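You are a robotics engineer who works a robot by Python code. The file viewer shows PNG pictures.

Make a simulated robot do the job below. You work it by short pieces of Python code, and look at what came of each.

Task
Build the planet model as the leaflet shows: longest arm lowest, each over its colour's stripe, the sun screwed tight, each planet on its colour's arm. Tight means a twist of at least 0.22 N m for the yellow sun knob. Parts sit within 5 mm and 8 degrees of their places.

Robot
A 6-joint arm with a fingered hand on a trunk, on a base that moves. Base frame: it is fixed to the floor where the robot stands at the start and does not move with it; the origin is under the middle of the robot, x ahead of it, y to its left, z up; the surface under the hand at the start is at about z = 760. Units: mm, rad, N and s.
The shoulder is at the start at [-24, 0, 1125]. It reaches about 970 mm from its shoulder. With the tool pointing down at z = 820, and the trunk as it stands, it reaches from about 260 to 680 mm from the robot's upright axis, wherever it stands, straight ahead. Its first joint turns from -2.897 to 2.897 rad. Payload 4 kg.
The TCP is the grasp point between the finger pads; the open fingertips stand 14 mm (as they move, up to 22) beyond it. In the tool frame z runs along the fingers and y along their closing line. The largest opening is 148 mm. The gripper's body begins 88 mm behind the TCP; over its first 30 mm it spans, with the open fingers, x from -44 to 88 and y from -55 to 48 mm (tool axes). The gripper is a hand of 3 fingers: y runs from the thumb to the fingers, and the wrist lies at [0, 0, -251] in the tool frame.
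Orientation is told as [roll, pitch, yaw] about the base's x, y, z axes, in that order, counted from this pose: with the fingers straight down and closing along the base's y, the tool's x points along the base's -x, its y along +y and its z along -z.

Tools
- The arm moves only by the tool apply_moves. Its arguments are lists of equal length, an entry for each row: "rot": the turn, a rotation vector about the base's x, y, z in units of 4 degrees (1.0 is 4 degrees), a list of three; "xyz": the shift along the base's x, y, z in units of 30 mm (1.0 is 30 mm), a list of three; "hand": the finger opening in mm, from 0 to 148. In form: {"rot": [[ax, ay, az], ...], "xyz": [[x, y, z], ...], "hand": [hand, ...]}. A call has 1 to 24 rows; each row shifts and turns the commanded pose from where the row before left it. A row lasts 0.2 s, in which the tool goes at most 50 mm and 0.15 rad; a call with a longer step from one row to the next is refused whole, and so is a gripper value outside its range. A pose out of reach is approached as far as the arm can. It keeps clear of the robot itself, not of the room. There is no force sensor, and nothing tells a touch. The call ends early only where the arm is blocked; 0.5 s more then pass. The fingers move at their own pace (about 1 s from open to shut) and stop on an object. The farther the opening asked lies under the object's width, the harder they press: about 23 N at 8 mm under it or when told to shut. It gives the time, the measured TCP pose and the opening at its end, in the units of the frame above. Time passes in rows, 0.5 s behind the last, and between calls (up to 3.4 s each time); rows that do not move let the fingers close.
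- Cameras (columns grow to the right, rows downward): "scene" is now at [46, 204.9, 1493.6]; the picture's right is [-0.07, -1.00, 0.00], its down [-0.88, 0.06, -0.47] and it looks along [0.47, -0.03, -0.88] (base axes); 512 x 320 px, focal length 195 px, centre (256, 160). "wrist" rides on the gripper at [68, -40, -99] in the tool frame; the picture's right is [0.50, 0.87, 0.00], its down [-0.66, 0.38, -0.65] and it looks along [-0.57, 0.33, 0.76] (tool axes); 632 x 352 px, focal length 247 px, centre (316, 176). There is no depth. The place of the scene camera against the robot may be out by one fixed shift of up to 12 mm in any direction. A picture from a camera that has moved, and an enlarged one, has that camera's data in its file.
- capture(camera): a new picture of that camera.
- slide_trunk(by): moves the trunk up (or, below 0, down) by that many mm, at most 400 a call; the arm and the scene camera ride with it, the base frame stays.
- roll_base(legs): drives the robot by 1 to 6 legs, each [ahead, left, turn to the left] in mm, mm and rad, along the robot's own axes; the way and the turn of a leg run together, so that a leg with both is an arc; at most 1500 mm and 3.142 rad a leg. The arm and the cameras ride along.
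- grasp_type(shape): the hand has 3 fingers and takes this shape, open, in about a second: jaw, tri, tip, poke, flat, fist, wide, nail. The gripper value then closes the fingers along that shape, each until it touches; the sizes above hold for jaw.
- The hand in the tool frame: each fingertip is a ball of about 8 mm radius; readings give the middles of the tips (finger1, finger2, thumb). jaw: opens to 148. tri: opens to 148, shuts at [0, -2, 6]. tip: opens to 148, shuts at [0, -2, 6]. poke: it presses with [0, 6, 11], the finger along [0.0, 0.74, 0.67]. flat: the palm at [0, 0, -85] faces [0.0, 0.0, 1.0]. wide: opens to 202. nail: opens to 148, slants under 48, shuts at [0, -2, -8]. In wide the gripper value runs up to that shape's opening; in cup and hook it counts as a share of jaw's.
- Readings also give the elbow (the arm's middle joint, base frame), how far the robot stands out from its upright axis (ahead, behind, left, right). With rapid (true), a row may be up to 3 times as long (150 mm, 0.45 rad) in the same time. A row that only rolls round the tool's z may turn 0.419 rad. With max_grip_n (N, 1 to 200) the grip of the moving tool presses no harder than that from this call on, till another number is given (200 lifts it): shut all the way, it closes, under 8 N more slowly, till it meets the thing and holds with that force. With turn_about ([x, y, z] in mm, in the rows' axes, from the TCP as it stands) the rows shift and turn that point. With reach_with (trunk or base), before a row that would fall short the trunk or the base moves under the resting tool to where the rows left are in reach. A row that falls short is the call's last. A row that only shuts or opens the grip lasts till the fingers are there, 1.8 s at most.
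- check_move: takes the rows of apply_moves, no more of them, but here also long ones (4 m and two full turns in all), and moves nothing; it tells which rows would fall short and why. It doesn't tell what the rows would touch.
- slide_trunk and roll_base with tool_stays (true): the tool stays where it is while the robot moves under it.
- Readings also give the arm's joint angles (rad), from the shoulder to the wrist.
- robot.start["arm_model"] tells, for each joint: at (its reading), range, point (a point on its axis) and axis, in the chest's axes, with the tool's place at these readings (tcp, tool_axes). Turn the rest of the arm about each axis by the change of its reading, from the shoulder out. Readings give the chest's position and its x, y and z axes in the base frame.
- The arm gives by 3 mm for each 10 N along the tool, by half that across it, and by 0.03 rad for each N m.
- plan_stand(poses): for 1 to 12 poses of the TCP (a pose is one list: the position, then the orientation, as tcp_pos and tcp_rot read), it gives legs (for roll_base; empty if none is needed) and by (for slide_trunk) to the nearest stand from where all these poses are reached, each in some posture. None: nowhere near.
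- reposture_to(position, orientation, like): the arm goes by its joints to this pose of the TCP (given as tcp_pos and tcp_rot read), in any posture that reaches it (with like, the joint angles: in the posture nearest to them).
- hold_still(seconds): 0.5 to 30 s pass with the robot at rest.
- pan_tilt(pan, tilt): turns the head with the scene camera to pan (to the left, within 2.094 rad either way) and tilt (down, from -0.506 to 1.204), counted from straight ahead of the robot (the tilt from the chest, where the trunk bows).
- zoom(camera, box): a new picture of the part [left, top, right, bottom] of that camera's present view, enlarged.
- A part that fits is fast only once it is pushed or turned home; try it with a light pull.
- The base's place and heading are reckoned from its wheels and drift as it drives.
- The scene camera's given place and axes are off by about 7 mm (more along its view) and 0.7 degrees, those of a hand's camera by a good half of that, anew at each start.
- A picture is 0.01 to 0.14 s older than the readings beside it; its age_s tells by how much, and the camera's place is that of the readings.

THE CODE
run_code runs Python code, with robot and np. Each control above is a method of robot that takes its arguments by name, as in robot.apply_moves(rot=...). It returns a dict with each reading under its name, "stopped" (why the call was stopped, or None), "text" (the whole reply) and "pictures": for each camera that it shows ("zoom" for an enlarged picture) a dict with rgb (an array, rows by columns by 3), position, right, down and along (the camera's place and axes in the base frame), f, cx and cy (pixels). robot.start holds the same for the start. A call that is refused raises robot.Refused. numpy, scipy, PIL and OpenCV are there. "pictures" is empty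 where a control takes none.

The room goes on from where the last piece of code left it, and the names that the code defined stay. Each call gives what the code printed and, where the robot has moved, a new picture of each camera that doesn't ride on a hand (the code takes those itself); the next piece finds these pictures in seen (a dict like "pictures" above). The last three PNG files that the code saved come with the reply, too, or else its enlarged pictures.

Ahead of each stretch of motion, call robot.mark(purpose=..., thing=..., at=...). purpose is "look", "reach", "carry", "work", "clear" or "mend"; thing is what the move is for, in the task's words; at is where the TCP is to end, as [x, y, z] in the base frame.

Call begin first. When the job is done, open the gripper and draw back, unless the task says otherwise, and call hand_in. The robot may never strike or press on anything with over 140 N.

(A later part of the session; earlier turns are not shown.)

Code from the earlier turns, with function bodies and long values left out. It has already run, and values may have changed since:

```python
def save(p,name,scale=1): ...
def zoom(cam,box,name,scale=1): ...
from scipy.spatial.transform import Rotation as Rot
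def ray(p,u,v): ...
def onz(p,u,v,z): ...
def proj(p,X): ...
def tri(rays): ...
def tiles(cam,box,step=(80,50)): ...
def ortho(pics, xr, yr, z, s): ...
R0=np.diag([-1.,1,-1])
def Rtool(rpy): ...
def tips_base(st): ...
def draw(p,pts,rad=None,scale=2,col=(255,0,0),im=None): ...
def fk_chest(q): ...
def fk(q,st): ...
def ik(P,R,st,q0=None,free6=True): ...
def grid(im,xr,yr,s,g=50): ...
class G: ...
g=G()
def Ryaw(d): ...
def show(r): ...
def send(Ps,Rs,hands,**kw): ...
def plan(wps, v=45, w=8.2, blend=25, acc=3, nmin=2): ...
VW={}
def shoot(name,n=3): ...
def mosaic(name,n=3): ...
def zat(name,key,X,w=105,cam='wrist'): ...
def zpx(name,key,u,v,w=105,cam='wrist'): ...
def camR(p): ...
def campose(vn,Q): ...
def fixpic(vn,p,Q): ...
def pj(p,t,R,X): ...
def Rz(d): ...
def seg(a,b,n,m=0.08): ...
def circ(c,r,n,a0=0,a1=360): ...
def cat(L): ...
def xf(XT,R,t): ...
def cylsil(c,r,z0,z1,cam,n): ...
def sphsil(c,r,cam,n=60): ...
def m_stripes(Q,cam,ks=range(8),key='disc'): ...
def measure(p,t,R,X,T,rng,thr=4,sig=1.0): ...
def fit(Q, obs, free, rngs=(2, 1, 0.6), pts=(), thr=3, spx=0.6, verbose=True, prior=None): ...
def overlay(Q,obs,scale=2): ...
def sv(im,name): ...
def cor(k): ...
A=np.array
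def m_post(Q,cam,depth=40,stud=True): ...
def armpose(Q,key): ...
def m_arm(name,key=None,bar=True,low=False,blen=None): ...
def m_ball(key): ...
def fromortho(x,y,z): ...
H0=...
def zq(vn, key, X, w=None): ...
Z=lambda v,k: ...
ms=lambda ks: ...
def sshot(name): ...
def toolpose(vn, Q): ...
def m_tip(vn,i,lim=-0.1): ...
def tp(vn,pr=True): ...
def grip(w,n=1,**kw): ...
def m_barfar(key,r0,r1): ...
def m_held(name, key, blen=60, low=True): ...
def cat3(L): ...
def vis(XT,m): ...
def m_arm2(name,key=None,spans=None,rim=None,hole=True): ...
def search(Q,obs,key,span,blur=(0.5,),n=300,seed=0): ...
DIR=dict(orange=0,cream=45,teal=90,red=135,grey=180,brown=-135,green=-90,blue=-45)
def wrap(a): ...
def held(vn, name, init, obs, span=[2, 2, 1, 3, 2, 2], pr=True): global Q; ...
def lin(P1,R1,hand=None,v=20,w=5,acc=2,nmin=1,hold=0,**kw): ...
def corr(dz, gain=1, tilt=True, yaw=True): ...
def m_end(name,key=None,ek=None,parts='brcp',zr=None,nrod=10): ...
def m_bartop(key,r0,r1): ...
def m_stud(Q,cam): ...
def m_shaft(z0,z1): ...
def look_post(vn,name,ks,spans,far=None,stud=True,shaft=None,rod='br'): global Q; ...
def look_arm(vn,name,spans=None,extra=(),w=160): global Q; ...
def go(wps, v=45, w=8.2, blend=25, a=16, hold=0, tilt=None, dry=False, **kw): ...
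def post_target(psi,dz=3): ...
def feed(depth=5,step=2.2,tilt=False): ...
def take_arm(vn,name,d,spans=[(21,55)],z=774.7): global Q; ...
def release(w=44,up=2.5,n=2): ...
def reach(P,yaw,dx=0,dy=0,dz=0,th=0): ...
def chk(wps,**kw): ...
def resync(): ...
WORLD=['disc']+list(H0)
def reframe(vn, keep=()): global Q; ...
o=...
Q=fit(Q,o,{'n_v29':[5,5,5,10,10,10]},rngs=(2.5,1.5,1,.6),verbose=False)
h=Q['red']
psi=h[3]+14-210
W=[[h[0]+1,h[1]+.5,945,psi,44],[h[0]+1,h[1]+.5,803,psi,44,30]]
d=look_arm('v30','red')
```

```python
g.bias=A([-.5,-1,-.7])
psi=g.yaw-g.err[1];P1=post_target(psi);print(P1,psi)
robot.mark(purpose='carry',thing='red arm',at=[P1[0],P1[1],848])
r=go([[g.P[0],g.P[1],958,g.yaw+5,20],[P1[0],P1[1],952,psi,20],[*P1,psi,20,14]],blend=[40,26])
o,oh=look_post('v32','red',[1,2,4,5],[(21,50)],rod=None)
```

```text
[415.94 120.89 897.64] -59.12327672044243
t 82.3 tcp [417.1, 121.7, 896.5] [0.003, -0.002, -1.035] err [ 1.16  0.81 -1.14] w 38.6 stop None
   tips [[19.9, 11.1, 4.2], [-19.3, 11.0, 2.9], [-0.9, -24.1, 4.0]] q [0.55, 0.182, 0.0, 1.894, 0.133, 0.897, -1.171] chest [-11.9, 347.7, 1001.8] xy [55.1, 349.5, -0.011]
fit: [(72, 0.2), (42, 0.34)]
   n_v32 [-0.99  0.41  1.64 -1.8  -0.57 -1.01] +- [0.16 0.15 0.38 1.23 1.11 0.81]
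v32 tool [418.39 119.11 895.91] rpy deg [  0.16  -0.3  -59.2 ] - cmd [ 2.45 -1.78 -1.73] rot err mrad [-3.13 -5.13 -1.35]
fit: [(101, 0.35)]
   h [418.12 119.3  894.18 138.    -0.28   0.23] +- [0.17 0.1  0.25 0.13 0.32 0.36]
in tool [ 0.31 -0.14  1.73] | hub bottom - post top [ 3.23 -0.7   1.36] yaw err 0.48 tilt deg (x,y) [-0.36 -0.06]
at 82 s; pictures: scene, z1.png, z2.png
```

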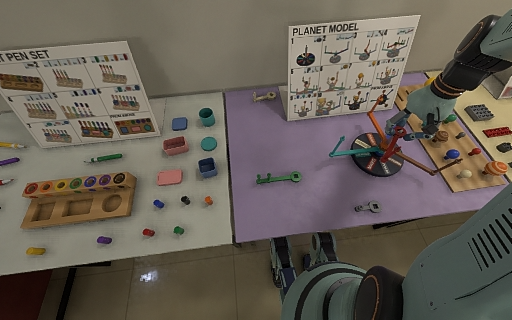

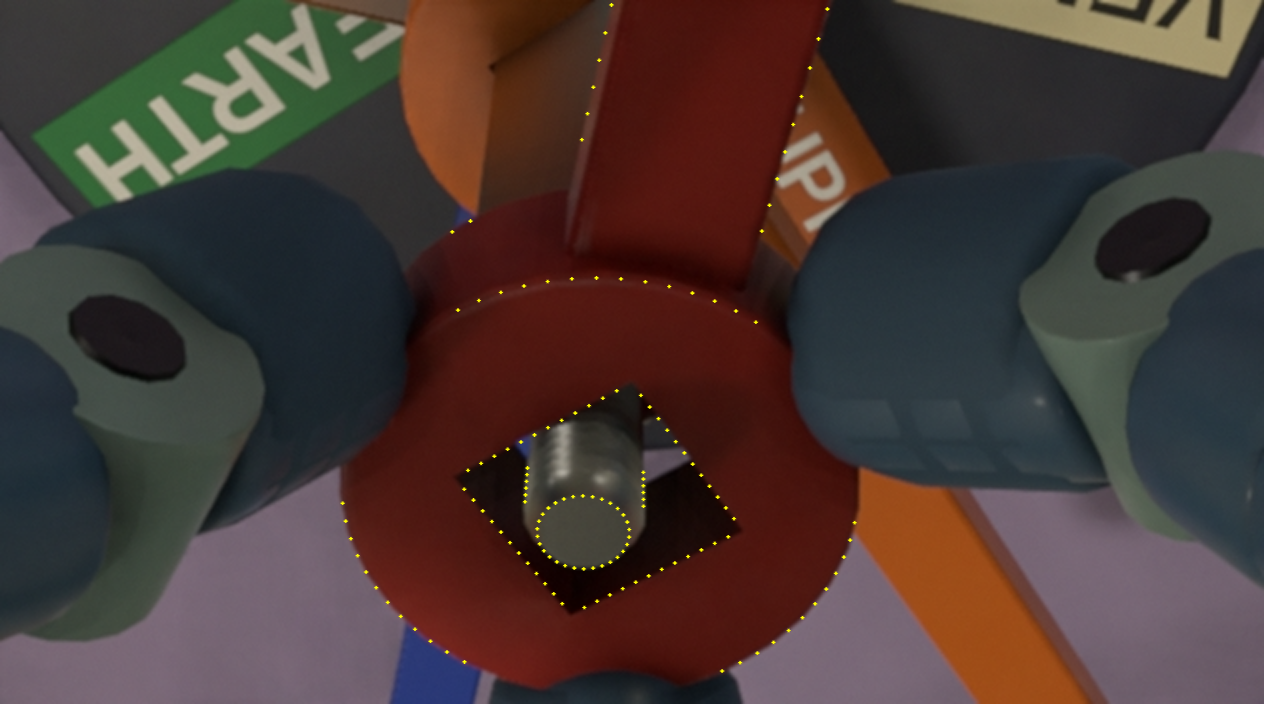

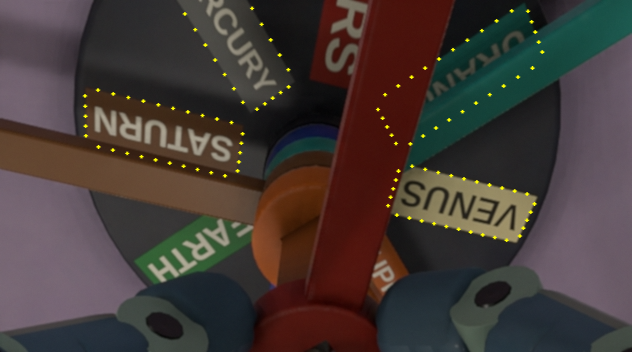

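```python
P1,R1=corr(1.8,tilt=False)
r=lin(P1,R1,nmin=2,acc=1)
o,oh=look_post('v33','red',[1,4,5],[(21,50)],rod=None)
```

```text
t 83.0 tcp [413.4, 119.9, 898.4] [0.001, -0.003, -1.042] err [ 0.69 -1.69  0.32] w 38.7 stop None
   tips [[18.7, 10.8, 4.2], [-19.3, 11.0, 3.2], [-0.9, -24.1, 4.0]] q [0.557, 0.173, 0.0, 1.906, 0.134, 0.894, -1.169] chest [-12.0, 347.7, 1001.8] xy [55.1, 349.5, -0.011]
fit: [(67, 0.31), (36, 0.37)]
   n_v33 [-0.02  0.48  0.73 -1.58 -0.14  0.46] +- [0.16 0.17 0.43 1.32 1.12 0.92]
v33 tool [414.52 118.54 896.82] rpy deg [  0.25  -0.32 -59.65] - cmd [ 1.82 -3.05 -1.26] rot err mrad [-2.6  -6.56 -0.82]
fit: [(96, 0.24)]
   h [414.2  118.47 895.11 136.75  -0.52  -0.03] +- [0.16 0.1  0.24 0.12 0.3  0.35]
in tool [ 0.12 -0.32  1.7 ] | hub bottom - post top [-0.69 -1.46  2.3 ] yaw err -0.78 tilt deg (x,y) [-0.33 -0.4 ]
at 83 s; pictures: scene, z1.png, z2.png
```

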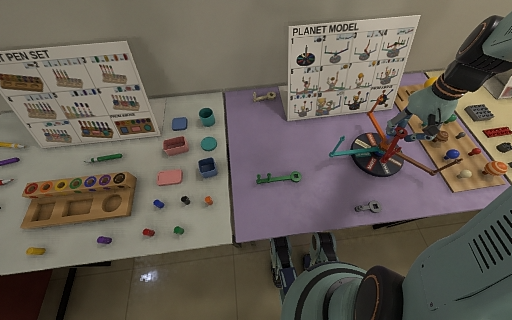

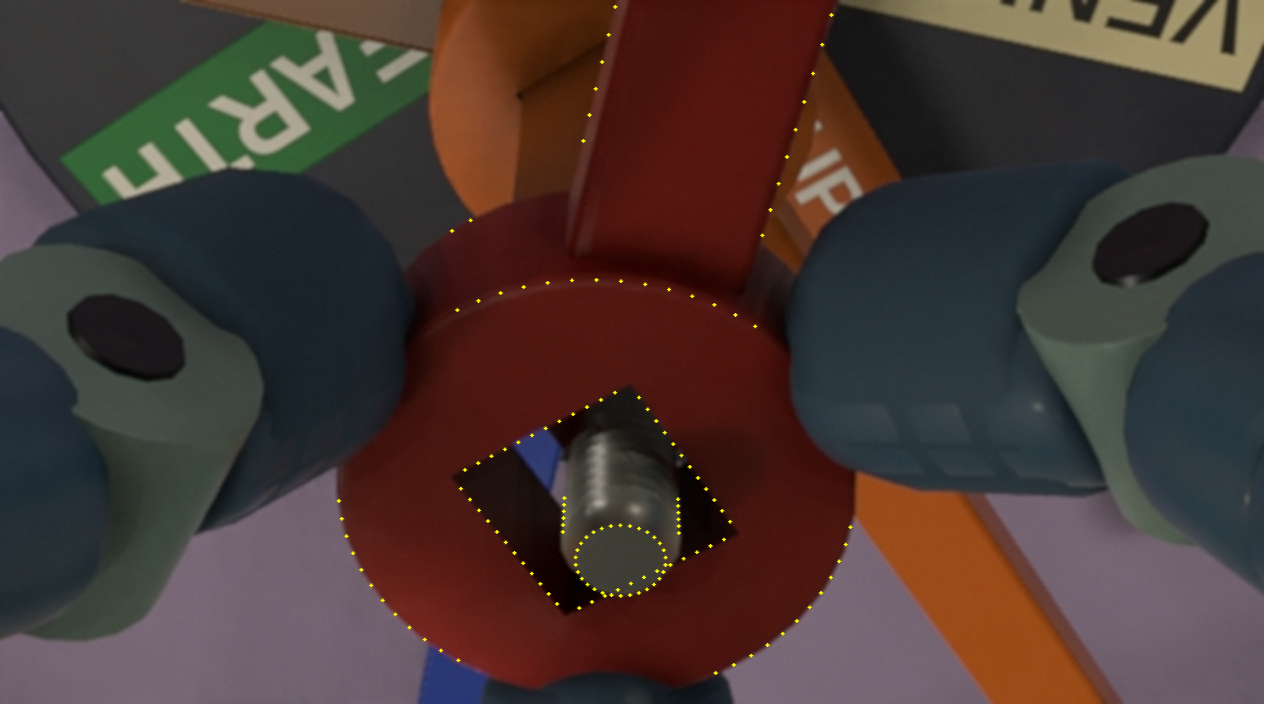

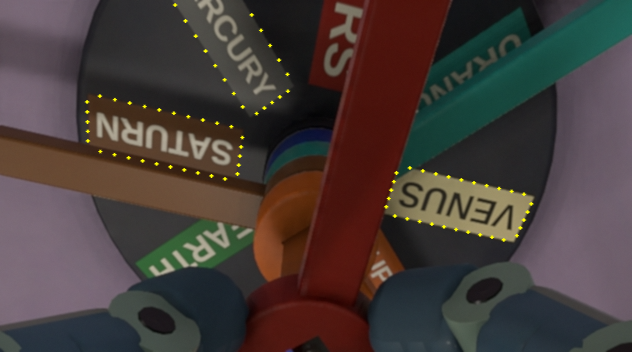

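```python
def feed(depth=5,step=2.2,tilt=False,gain=1,nl=1):
    P0=g.P.copy();P1,R1=corr(min(1.5,g.err[0][2]),gain=gain,tilt=tilt);z0=min(1.5,g.err[0][2]);n=int(np.ceil((depth+z0)/step))
    Ps=[P0+(P1-P0)*(i+1)/nl for i in range(nl)]+[P1-[0,0,(depth+z0)*(i+1)/n] for i in range(n)]
    r=send(Ps,[R1]*len(Ps),[g.hand]*len(Ps));g.yaw+=wrap(Rot.from_matrix(g.R@R0.T).as_euler('xyz',degrees=True)[2]-g.yaw);return r
feed(depth=2.5,gain=.8,nl=3)
o,oh=look_post('v34','red',[1,4,5],[(21,50)],rod=None)
```

```text
t 84.3 tcp [413.8, 121.9, 891.9] [-0.005, 0.003, -1.034] err [ 0.54 -0.86 -1.38] w 38.7 stop None
   tips [[18.7, 10.8, 4.2], [-19.3, 11.0, 3.2], [-0.9, -24.1, 4.0]] q [0.55, 0.185, 0.0, 1.904, 0.129, 0.888, -1.168] chest [-11.9, 347.7, 1001.8] xy [55.1, 349.5, -0.011]
fit: [(66, 0.2), (39, 0.47)]
   n_v34 [-0.59  0.97  1.17 -2.18  0.04 -0.44] +- [0.16 0.18 0.42 1.36 1.11 0.93]
v34 tool [415.39 119.67 891.  ] rpy deg [ -0.19   0.02 -59.2 ] - cmd [ 2.13 -3.09 -2.29] rot err mrad [-1.41  2.95 -3.85]
fit: [(93, 0.19)]
   h [415.04 119.62 889.31 137.22  -0.19  -0.54] +- [0.16 0.1  0.25 0.13 0.3  0.36]
in tool [ 0.14 -0.32  1.69] | hub bottom - post top [ 0.03 -0.29 -3.51] yaw err -0.31 tilt deg (x,y) [ 0.27 -0.51]
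at 84 s; pictures: scene, z1.png, z2.png
```

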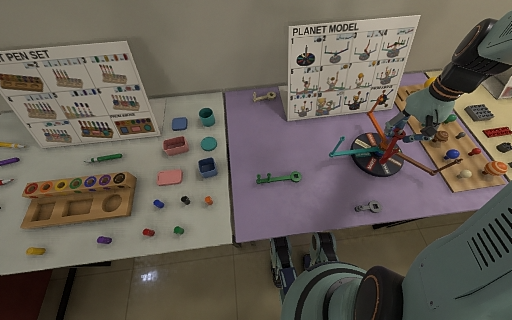

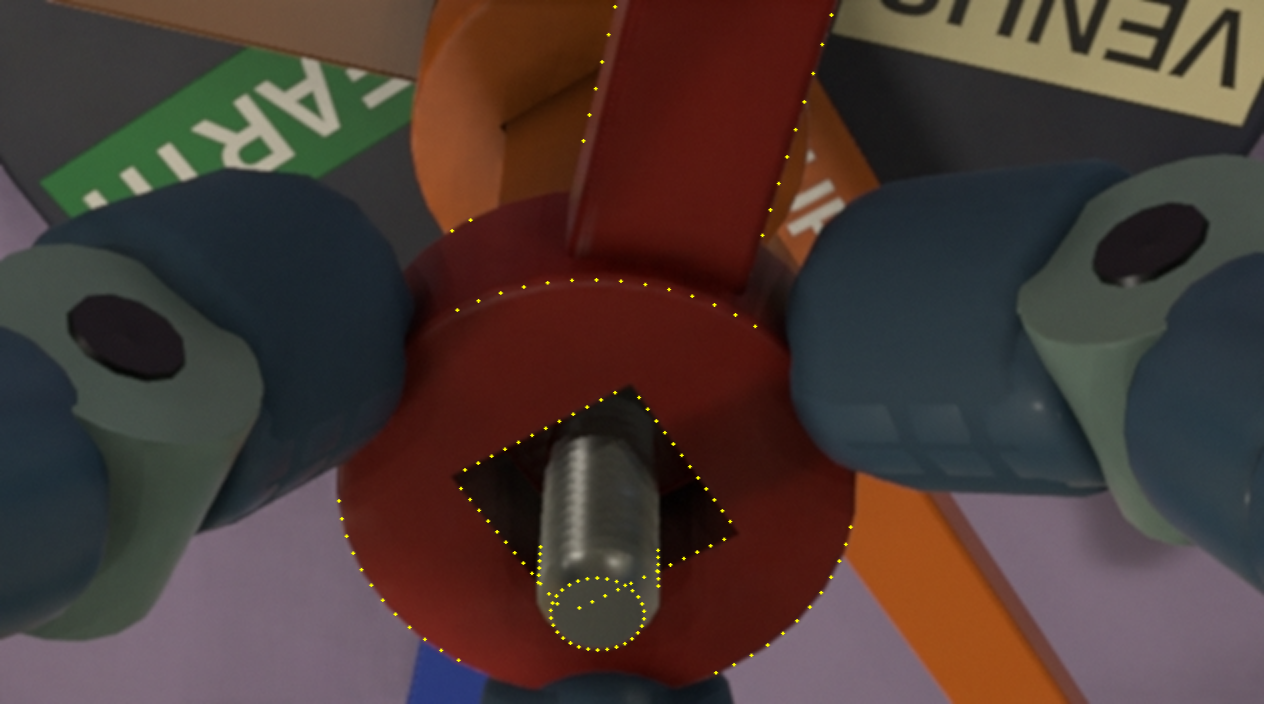

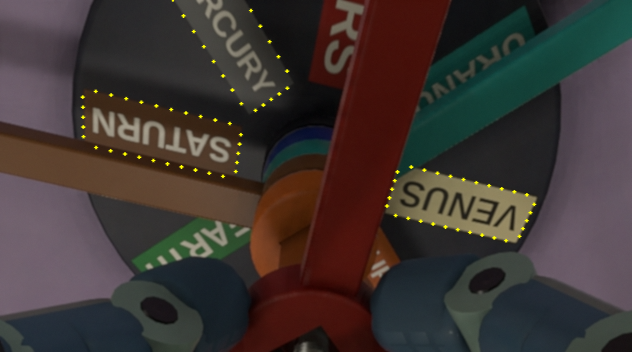

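```python
robot.mark(purpose='work',thing='red arm',at=[415,120,847])
x,y=g.P[0],g.P[1]+.2
r=go([[x,y,855,g.yaw,20,14],[x,y,846,g.yaw,20,5]],blend=1)
o,oh=look_post('v35','red',[1,4,5],[(21,50)],rod=None,stud=False)
h=Q['green'];psi=h[3]-10-90
W=[[g.P[0],g.P[1],952,g.yaw,44],[h[0],h[1]+1,945,psi,44],[h[0],h[1]+1,803,psi,44,30]]
chk(W,blend=[30,40])
```

```text
t 85.8 tcp [413.9, 121.8, 846.1] [-0.003, 0.001, -1.034] err [ 0.64 -1.16  0.1 ] w 39.0 stop None
   tips [[19.7, 10.8, 2.6], [-19.3, 11.3, 3.2], [-0.9, -24.1, 4.0]] q [0.538, 0.257, 0.0, 1.95, 0.141, 0.771, -1.176] chest [-12.1, 347.9, 1001.8] xy [55.1, 349.5, -0.011]
fit: [(58, 0.37)]
   n_v35 [ 0.91  1.21  1.79 -0.98 -0.42  0.08] +- [0.43 0.46 0.36 2.35 2.04 1.32]
v35 tool [415.2  120.21 847.08] rpy deg [ -0.26  -0.11 -59.23] - cmd [ 1.94 -2.75  1.08] rot err mrad [-3.99  2.97 -4.31]
fit: [(82, 0.38)]
   h [414.58 120.56 846.49 137.82   0.1    0.72] +- [0.17 0.11 0.28 0.15 0.34 0.46]
in tool [ 0.62 -0.35  0.6 ] | hub bottom - post top [ -0.29   0.43 -46.33] yaw err 0.30 tilt deg (x,y) [-0.47  0.56]
16 every row is in reach
at 86 s; pictures: scene, z1.png, z2.png
```

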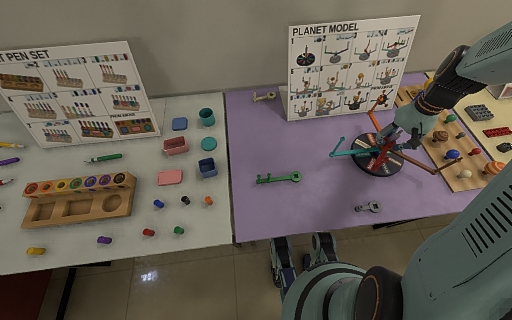

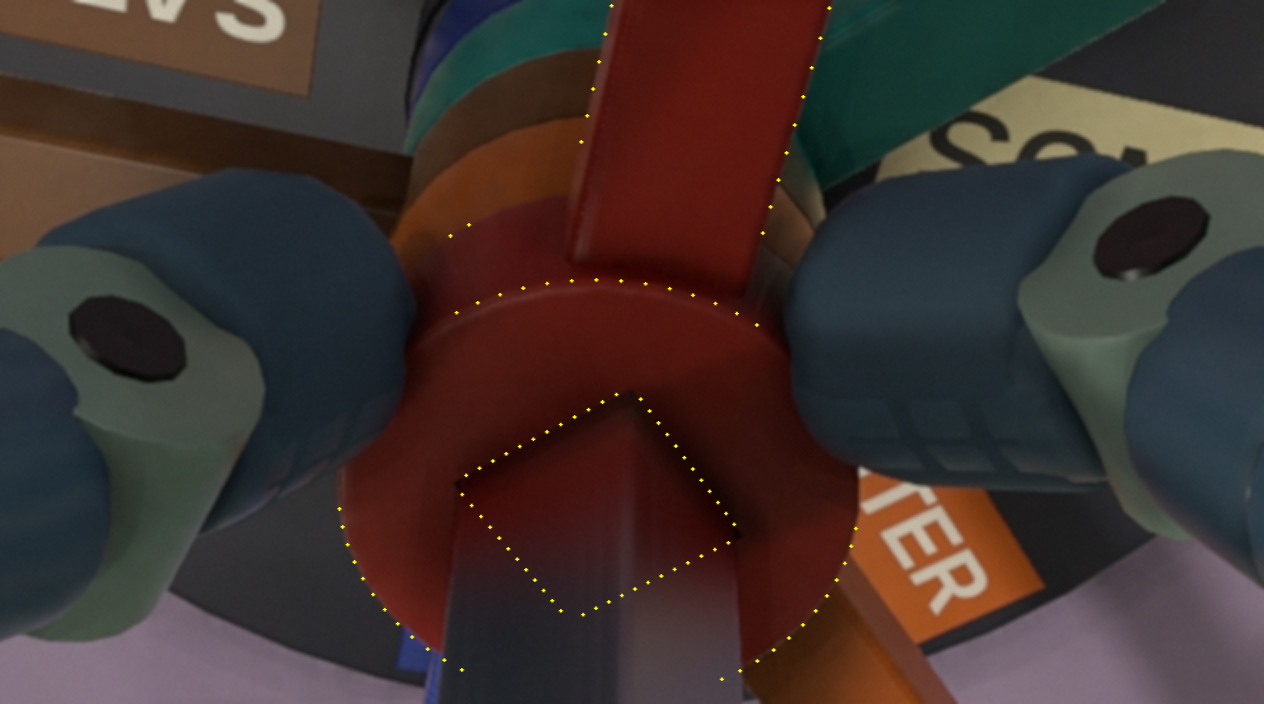

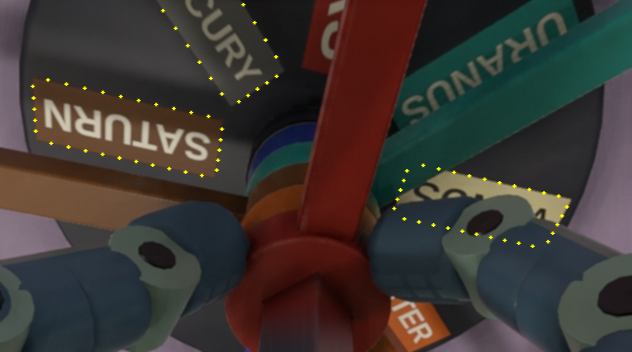

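```python
robot.mark(purpose='clear',thing='red arm',at=[415,120,950])
release(w=46)
robot.mark(purpose='reach',thing='green arm',at=[h[0],h[1],774.5])
W=[[g.P[0],g.P[1],952,g.yaw,46],[h[0],h[1]+1,945,psi,46],[h[0],h[1]+1,803,psi,46,30]]
r=go(W,blend=[30,40])
d=look_arm('v36','green')
```

```text
t 86.7 tcp [413.8, 121.8, 846.0] [-0.005, 0.003, -1.034] err [ 0.54 -1.16 -2.5 ] w 44.7 stop None
   tips [[22.1, 12.9, 4.1], [-20.4, 12.6, 4.2], [-0.1, -27.2, 4.1]] q [0.538, 0.257, 0.0, 1.95, 0.141, 0.773, -1.176] chest [-12.0, 347.7, 1001.7] xy [55.0, 349.5, -0.011]
t 90.3 tcp [355.2, 411.4, 801.4] [-0.004, 0.002, -0.127] err [ 1.24 -1.81 -1.6 ] w 46.2 stop None
   tips [[26.5, 15.2, 5.3], [-27.0, 15.3, 5.7], [-0.2, -31.0, 6.5]] q [-0.211, 0.115, 0.0, 2.351, -0.096, 0.485, -1.162] chest [-11.9, 347.7, 1001.8] xy [55.1, 349.5, -0.011]
fit: [(176, 0.47)]
   green [351.58 413.66 772.59  92.94] +- [0.09 0.05 0.19 0.1 ]
moved [-2.38  1.45  0.99  0.24]
v36 tool [354.36 410.76 801.6 ] rpy deg [-0.18  0.14 -7.26] - cmd [ 0.4  -2.45 -1.4 ] rot err mrad [-2.8   2.9   0.73]
hub - tool [ -2.77   2.9  -29.02]
at 90 s; pictures: scene, z1.png, z2.png
```

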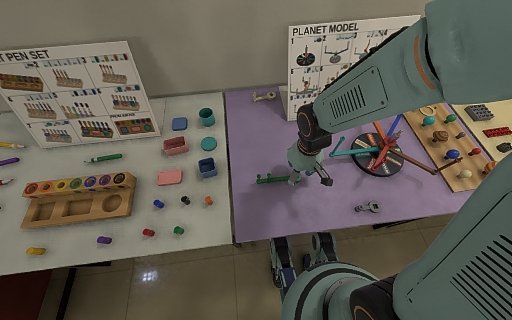

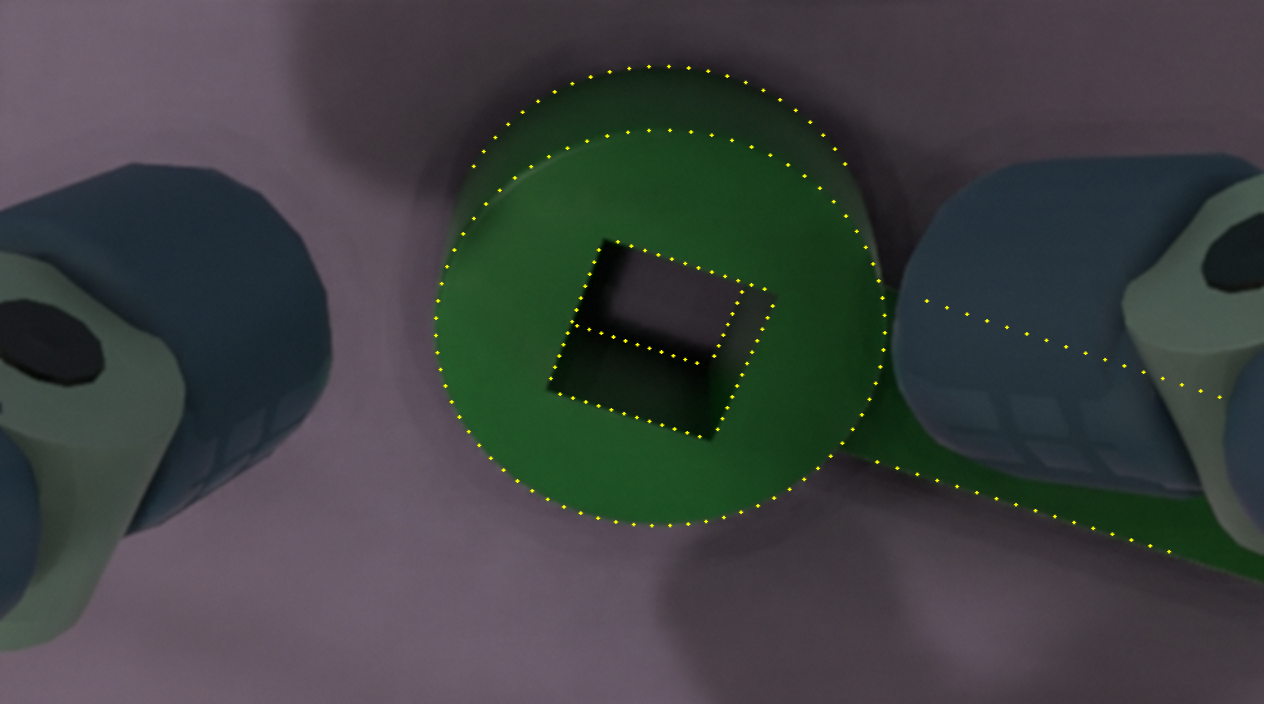

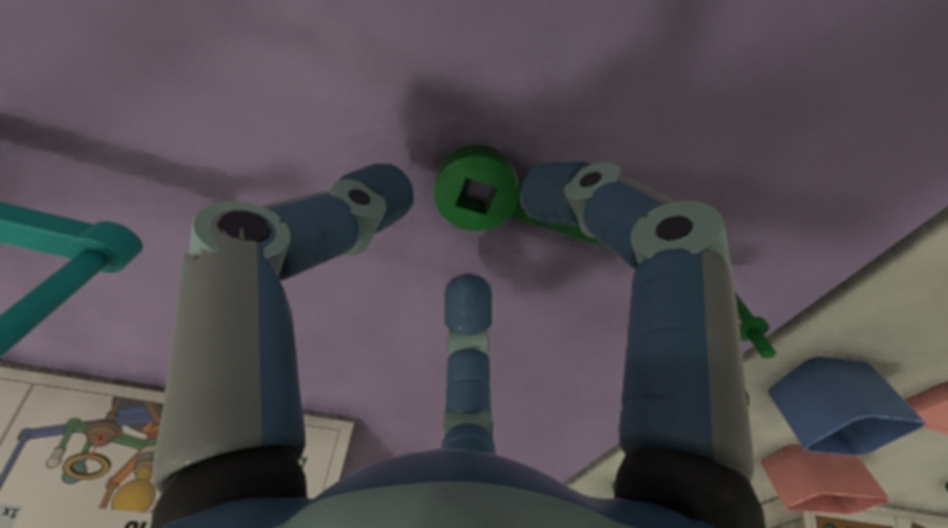

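```python
def take_arm(vn,name,d,spans=[(21,55)],z=774.7):
    global Q
    x,y=g.P[0]+d[0],g.P[1]+d[1]
    go([[x,y,790,g.yaw,g.hand,12],[x,y,z,g.yaw,g.hand,12]],blend=3)
    grip(20,max_grip_n=20)
    shoot(vn,0);Q['n_'+vn]=np.zeros(6);zpx(vn,'hub',315,135,180)
    P,R=toolpose(vn,Q)
    oh=[(vn,Z(vn,'hub'),m_arm2(name,'h',spans,rim=True))]
    held(vn,name,(A([.5,.3,2.3]),R.T@Rz(Q[name][3])),oh,span=[2.5,2.5,1.2,4,1,1])
    sv(overlay(Q,oh),'z1.png')
take_arm('v37','green',d*0.9,z=774.8)
```

```text
t 91.4 tcp [352.2, 415.0, 775.7] [-0.004, 0.001, -0.125] err [ 0.74 -0.82  0.9 ] w 46.5 stop None
   tips [[26.6, 15.9, 5.9], [-26.9, 15.2, 5.7], [0.5, -29.6, 5.5]] q [-0.216, 0.185, 0.0, 2.368, -0.117, 0.398, -1.133] chest [-12.2, 347.8, 1001.8] xy [55.0, 349.5, -0.011]
t 92.1 tcp [352.3, 415.1, 775.4] [0.001, -0.001, -0.128] err [ 0.84 -0.72  0.6 ] w 33.1 stop None
   tips [[21.4, 11.8, 4.7], [-20.9, 12.2, 4.6], [0.0, -20.8, 4.5]] q [-0.215, 0.185, 0.0, 2.368, -0.103, 0.396, -1.148] chest [-12.2, 347.7, 1001.7] xy [55.0, 349.5, -0.011]
fit: [(135, 0.31)]
   h [353.24 416.5  771.14  93.37  -0.15   0.3 ] +- [0.13 0.06 0.21 0.24 0.26 0.32]
in tool [0.36 2.39 2.38] | hub bottom - post top [ -61.69  296.42 -121.68] yaw err -179.15 tilt deg (x,y) [-0.16  0.29]
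at 92 s; pictures: scene, z1.png
```

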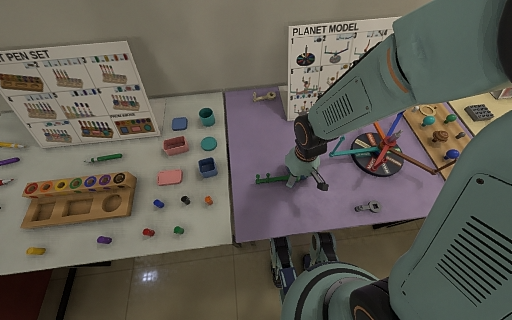

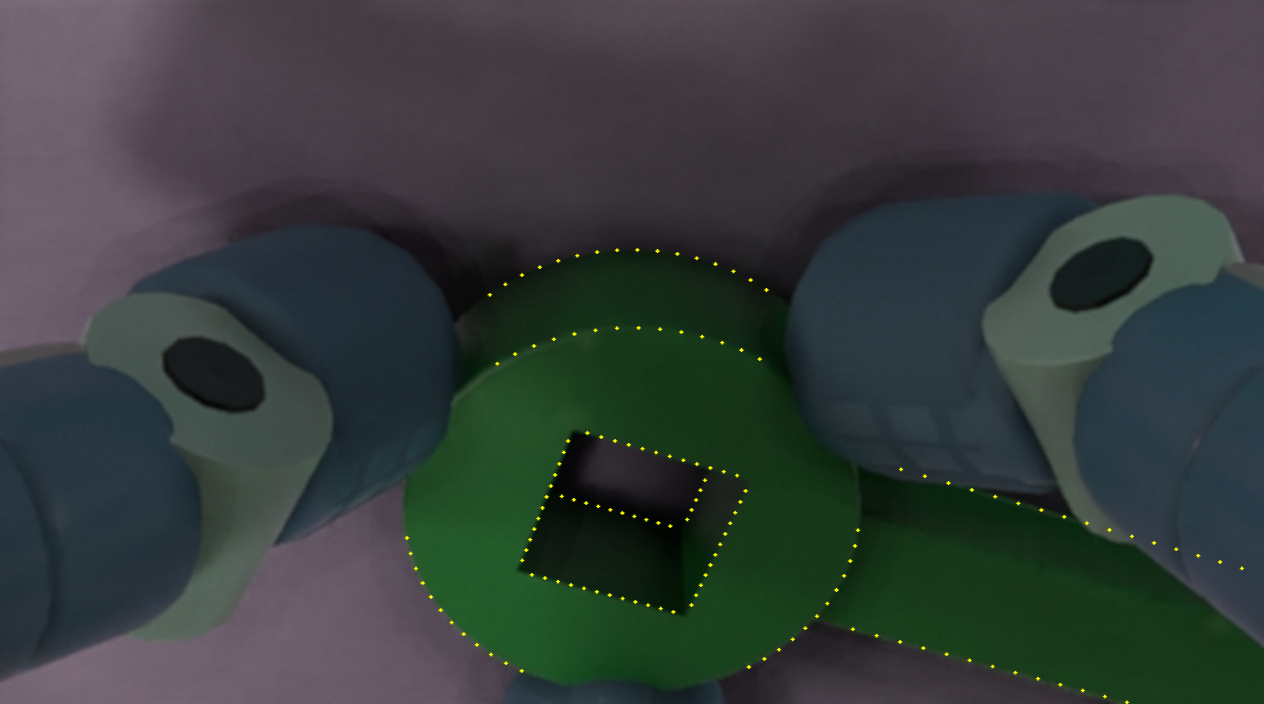

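```python
g.bias=A([1.9,-2.8,-1.8])
psi=g.yaw-g.err[1]-360;P1=post_target(psi);print(P1,psi)
robot.mark(purpose='carry',thing='green arm',at=[P1[0],P1[1],859])
W=[[g.P[0],g.P[1],958,g.yaw-45,20],[P1[0],P1[1],955,psi,20],[*P1,psi,20,14]]
chk(W,blend=[45,26]);r=go(W,blend=[45,26])
o,oh=look_post('v38','green',[1,3,7,0],[(21,50)],rod=None)
```

```text
[413.05 125.23 899.99] -188.15300817807508
28 every row is in reach
t 98.6 tcp [414.3, 122.7, 897.8] [0.001, -0.001, 3.002] err [ 1.25 -2.53 -2.19] w 33.2 stop None
   tips [[21.0, 10.9, 4.7], [-19.2, 10.8, 5.3], [0.0, -20.8, 4.5]] q [0.548, 0.171, 0.0, 1.904, 0.131, 0.899, 1.079] chest [-11.9, 347.7, 1001.8] xy [55.1, 349.5, -0.011]
fit: [(42, 0.24), (17, 0.33)]
   n_v38 [-0.63 -1.12 -2.55  3.05 -1.01 -1.06] +- [0.23 0.37 0.5  1.8  1.62 1.06]
v38 tool [417.08 124.05 897.84] rpy deg [ -0.08   0.08 172.08] - cmd [ 4.04 -1.17 -2.15] rot err mrad [ 1.14 -1.62  4.02]
fit: [(119, 0.25)]
   h [417.26 121.36 896.25 -87.22   1.19   1.8 ] +- [0.12 0.06 0.19 0.24 0.25 0.32]
in tool [0.54 2.65 1.59] | hub bottom - post top [2.52 1.72 3.43] yaw err 0.25 tilt deg (x,y) [-1.1  -1.86]
at 99 s; pictures: scene, z1.png, z2.png
```

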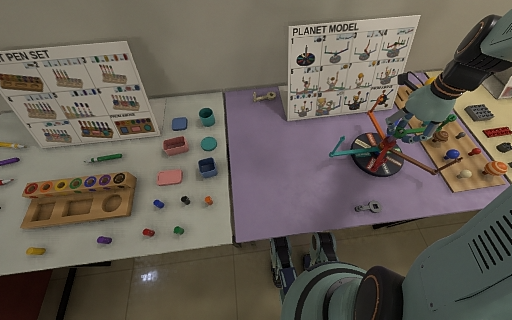

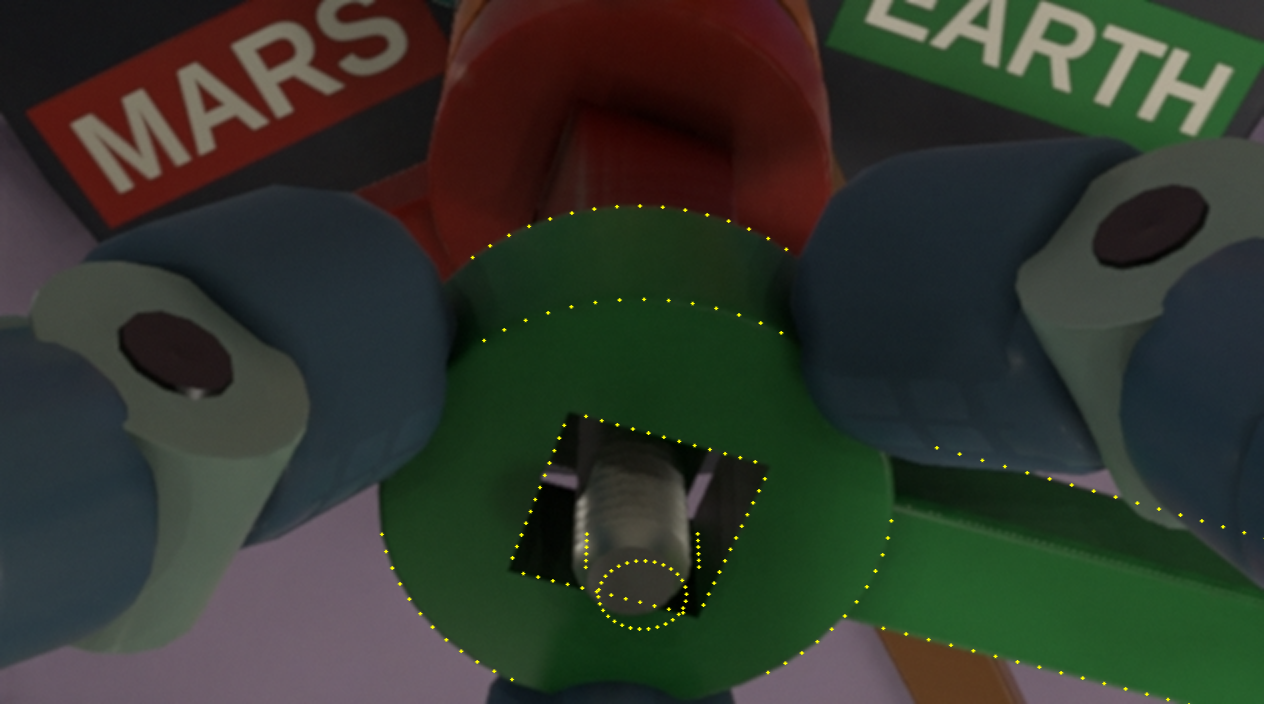

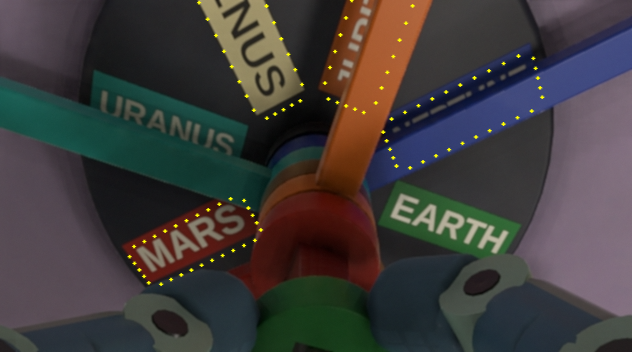

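```python
src5=r'''
ORDER=['blue','teal','brown','orange','red','green','cream','grey']
def segdist(A0,A1,B0,B1):
    # distance between segments A (many: A0 one point, A1 N points) and B (one), by sampling B
    B=B0+(B1-B0)*np.linspace(0,1,12)[:,None];d=A1-A0;L=np.linalg.norm(d,axis=1);d=d/L[:,None]
    w=B[None]-A0;s=np.clip((w*d[:,None]).sum(-1),0,L[:,None]);return np.linalg.norm(w-s[...,None]*d[:,None],axis=-1).min(1)
def visible(X,cam,vn,Q,heldarm=None,balls=()):
    ok=np.ones(len(X),bool);x,y,z,yaw=Q['disc']
    def bar(c,ang,L,ztop,hw=8):
        e=A([np.cos(np.radians(ang)),np.sin(np.radians(ang))]);s=[]
        for zz in (ztop-1,ztop-11):
            Y=X+(cam-X)*((zz-X[:,2])/(cam[2]-X[:,2]))[:,None];w=Y[:,:2]-c[:2];s.append((w@e,w@A([-e[1],e[0]]),np.linalg.norm(w,axis=1)))
        return (X[:,2]<ztop-3)&((((np.minimum(s[0][1],s[1][1])<hw)&(np.maximum(s[0][1],s[1][1])>-hw))&(s[0][0]>0)&(s[0][0]<L+9))|(s[0][2]<20)|(s[1][2]<20))
    for i,k in enumerate(ORDER[:g.nplaced]): ok&=~bar(A([x,y]),yaw+DIR[k],Q['e_'+k][0],z+10+12*(i+1))
    ok&=(segdist(cam,X,A([x,y,z]),A([x,y,z+120]))>12)|(X[:,2]>z+20)
    if VW[vn].get('cam','he')=='he':
        P,R=toolpose(vn,Q)
        if heldarm:
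            c=P+R@g.inh[0];Rh=R@g.inh[1];ok&=~bar(c,np.degrees(np.arctan2(Rh[1,0],Rh[0,0])),Q['e_'+heldarm][0],c[2])
        for tip in VW[vn]['st']['fingertips']:
            tip=A(tip,float);e=A([tip[0],tip[1],0]);r=np.linalg.norm(e);e/=r;kn=e*(55.6+(r-29.5)*.5)+[0,0,-43]
            ok&=segdist(cam,X,P+R@tip,P+R@kn)>14;ok&=segdist(cam,X,P+R@kn,P+R@(e*35+[0,0,-95]))>14
    for c,r in balls: ok&=segdist(cam,X,A(c),A(c)+[0,0,.01])>r+2
    return ok
def m_disc(vn,Q0,heldarm=None,balls=()):
    t,R=campose(vn,Q0);X,T=m_stripes(Q0,t);m=visible(X,t,vn,Q0,heldarm,balls)
    return lambda Q,cam:m_stripes(Q,cam)+(m,)
NSW=[2,2,2,2.5,2.5,2.5]
def locate(vn,heldarm=None,stud=True,extra=(),span=3.5,balls=(),w=280):
    global Q
    Q['n_'+vn]=np.zeros(6)
    if 'disc' not in VW[vn]['z']: zq(vn,'disc',Q['disc'][:3],w)
    o=[(vn,Z(vn,'disc'),m_disc(vn,Q,heldarm,balls))]+list(extra)
    if stud:
        if 'hub' not in VW[vn]['z']: zq(vn,'hub',Q['disc'][:3]+[0,0,118],160)
        o.insert(1,(vn,Z(vn,'hub'),m_stud))
    Q=search(Q,o,'n_'+vn,[span]*3+[0,0,0],blur=(1.2,.6),n=300)
    Q=fit(Q,o,{'n_'+vn:NSW},rngs=(1.0,.7,.4));tp(vn);return o
def look_post(vn,name,spans=[(21,50)],stud=True,new=True):
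    global Q
    if new: shoot(vn,0);zpx(vn,'hub',315,140,160)
    o=locate(vn,name,stud)
    oh=[(vn,Z(vn,'hub'),m_arm2(name,'h',spans,rim=True,hole='top'))]
    held(vn,name,g.inh,oh,span=[1,1,1,2,1,1])
    sv(overlay(Q,oh[:1]+(o[1:2] if stud else [])),'z1.png');sv(overlay(Q,o[:1],1),'z2.png')
'''
exec(src5); open('lib5.py','w').write(src5)
g.nplaced=5
look_post('v38','green',new=False)
```

```text
fit: [(89, 0.12), (37, 0.38)]
   n_v38 [-0.18 -0.87 -1.07 -1.95  1.17 -0.44] +- [0.15 0.18 0.39 1.26 0.99 0.73]
v38 tool [415.8  122.74 897.29] rpy deg [  0.17  -0.11 172.13] - cmd [ 2.75 -2.49 -2.7 ] rot err mrad [-2.62  2.26  4.96]
fit: [(118, 0.25)]
   h [415.97 120.03 895.7  -87.2    0.97   1.62] +- [0.12 0.06 0.19 0.24 0.25 0.32]
in tool [0.54 2.65 1.59] | hub bottom - post top [1.18 0.36 2.89] yaw err 0.28 tilt deg (x,y) [-0.89 -1.66]
at 99 s; pictures: z1.png, z2.png
```

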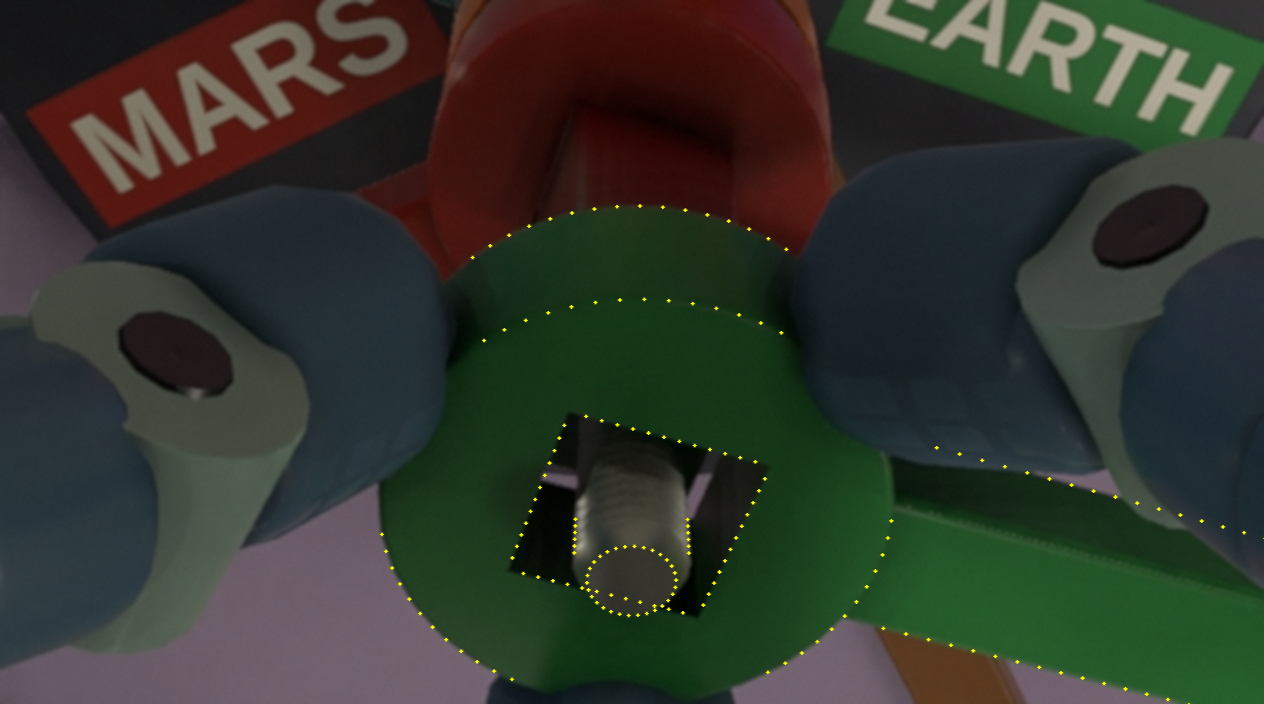

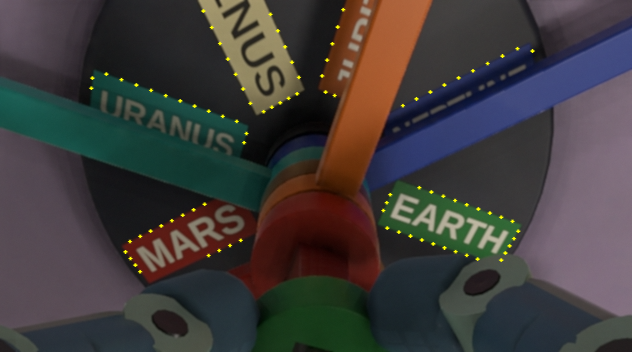

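```python
g.err=(A([0.95,0.25,2.7]),0.2,g.err[2])
feed(depth=3,nl=2)
look_post('v39','green')
```

```text
t 99.9 tcp [413.1, 124.1, 894.1] [0.003, 0.002, 2.994] err [ 1.   -0.88 -0.19] w 33.2 stop None
   tips [[21.0, 10.9, 4.7], [-19.2, 10.8, 5.3], [0.0, -20.8, 4.5]] q [0.55, 0.175, 0.0, 1.916, 0.134, 0.881, 1.082] chest [-11.8, 347.7, 1001.8] xy [55.1, 349.5, -0.011]
fit: [(87, 0.14), (38, 0.35)]
   n_v39 [ 0.79 -1.5  -1.12 -1.98  1.79 -0.18] +- [0.15 0.19 0.41 1.39 1.07 0.76]
v39 tool [414.32 122.72 892.34] rpy deg [  0.14   0.03 171.65] - cmd [ 2.22 -2.26 -1.95] rot err mrad [-2.55 -0.18  0.1 ]
fit: [(119, 0.26)]
   h [414.6  120.   890.78 -87.47   1.33   1.62] +- [0.12 0.06 0.19 0.25 0.26 0.32]
in tool [0.67 2.65 1.57] | hub bottom - post top [-0.11  0.33 -2.04] yaw err 0.00 tilt deg (x,y) [-1.26 -1.68]
at 100 s; pictures: scene, z1.png, z2.png
```

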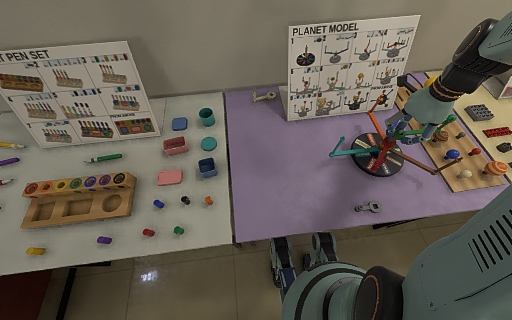

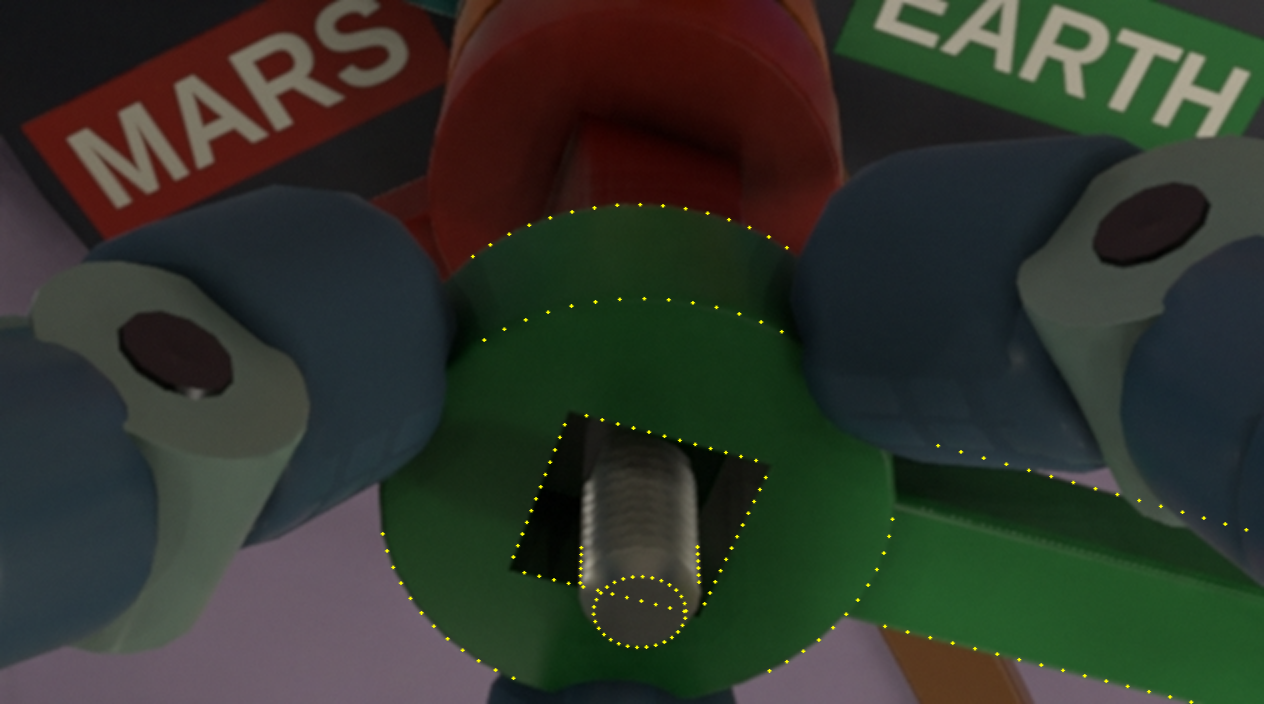

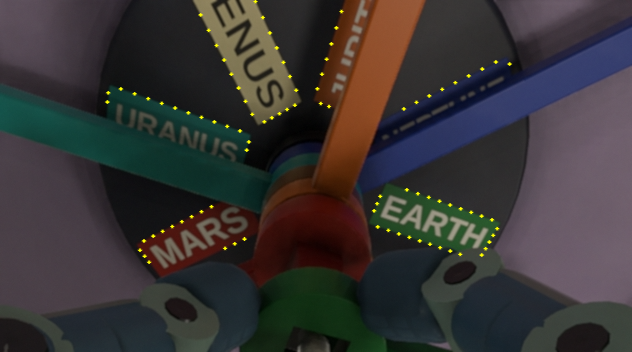

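```python
robot.mark(purpose='work',thing='green arm',at=[415,122,859])
x,y=g.P[0],g.P[1]-.1
r=go([[x,y,g.P[2]-6,g.yaw,20,4]])
if r['tcp_pos'][2]-g.P[2]<1.5:
    r=go([[x,y,866,g.yaw,20,12],[x,y,858,g.yaw,20,5]],blend=1)
look_post('v40','green',stud=False)
sshot('s40');save(zq('s40','cream',Q['cream'][:3]+[-20,20,60],120),'z3.png',2.5)
```

```text
t 100.6 tcp [413.2, 122.9, 887.5] [0.001, 0.0, 2.994] err [ 1.1  -1.98 -0.79] w 33.2 stop None
   tips [[21.0, 10.9, 4.7], [-19.2, 10.8, 5.3], [0.0, -20.8, 4.5]] q [0.546, 0.187, 0.0, 1.922, 0.134, 0.867, 1.082] chest [-12.0, 347.7, 1001.8] xy [55.0, 349.5, -0.011]
t 101.7 tcp [412.9, 123.3, 858.5] [0.003, 0.002, 2.994] err [ 0.8  -1.58  0.5 ] w 33.3 stop None
   tips [[21.0, 10.9, 4.7], [-19.2, 10.8, 5.3], [0.0, -20.8, 4.5]] q [0.541, 0.23, 0.0, 1.948, 0.141, 0.796, 1.079] chest [-12.3, 347.9, 1001.8] xy [55.0, 349.5, -0.011]
fit: [(63, 0.11)]
   n_v40 [-0.   -1.11 -2.54  0.41  0.28 -0.43] +- [0.46 0.46 0.44 2.34 2.1  1.41]
v40 tool [414.59 122.43 858.84] rpy deg [  0.07   0.18 171.63] - cmd [ 2.49 -2.44  0.84] rot err mrad [-1.65 -2.97 -0.33]
fit: [(102, 0.32)]
   h [414.8  119.82 857.67 -87.52   0.92   0.78] +- [0.12 0.06 0.2  0.26 0.27 0.35]
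in tool [0.58 2.56 1.17] | hub bottom - post top [  0.01  -0.03 -35.14] yaw err -0.05 tilt deg (x,y) [-0.88 -0.81]
at 102 s; pictures: scene, z1.png, z2.png, z3.png
```

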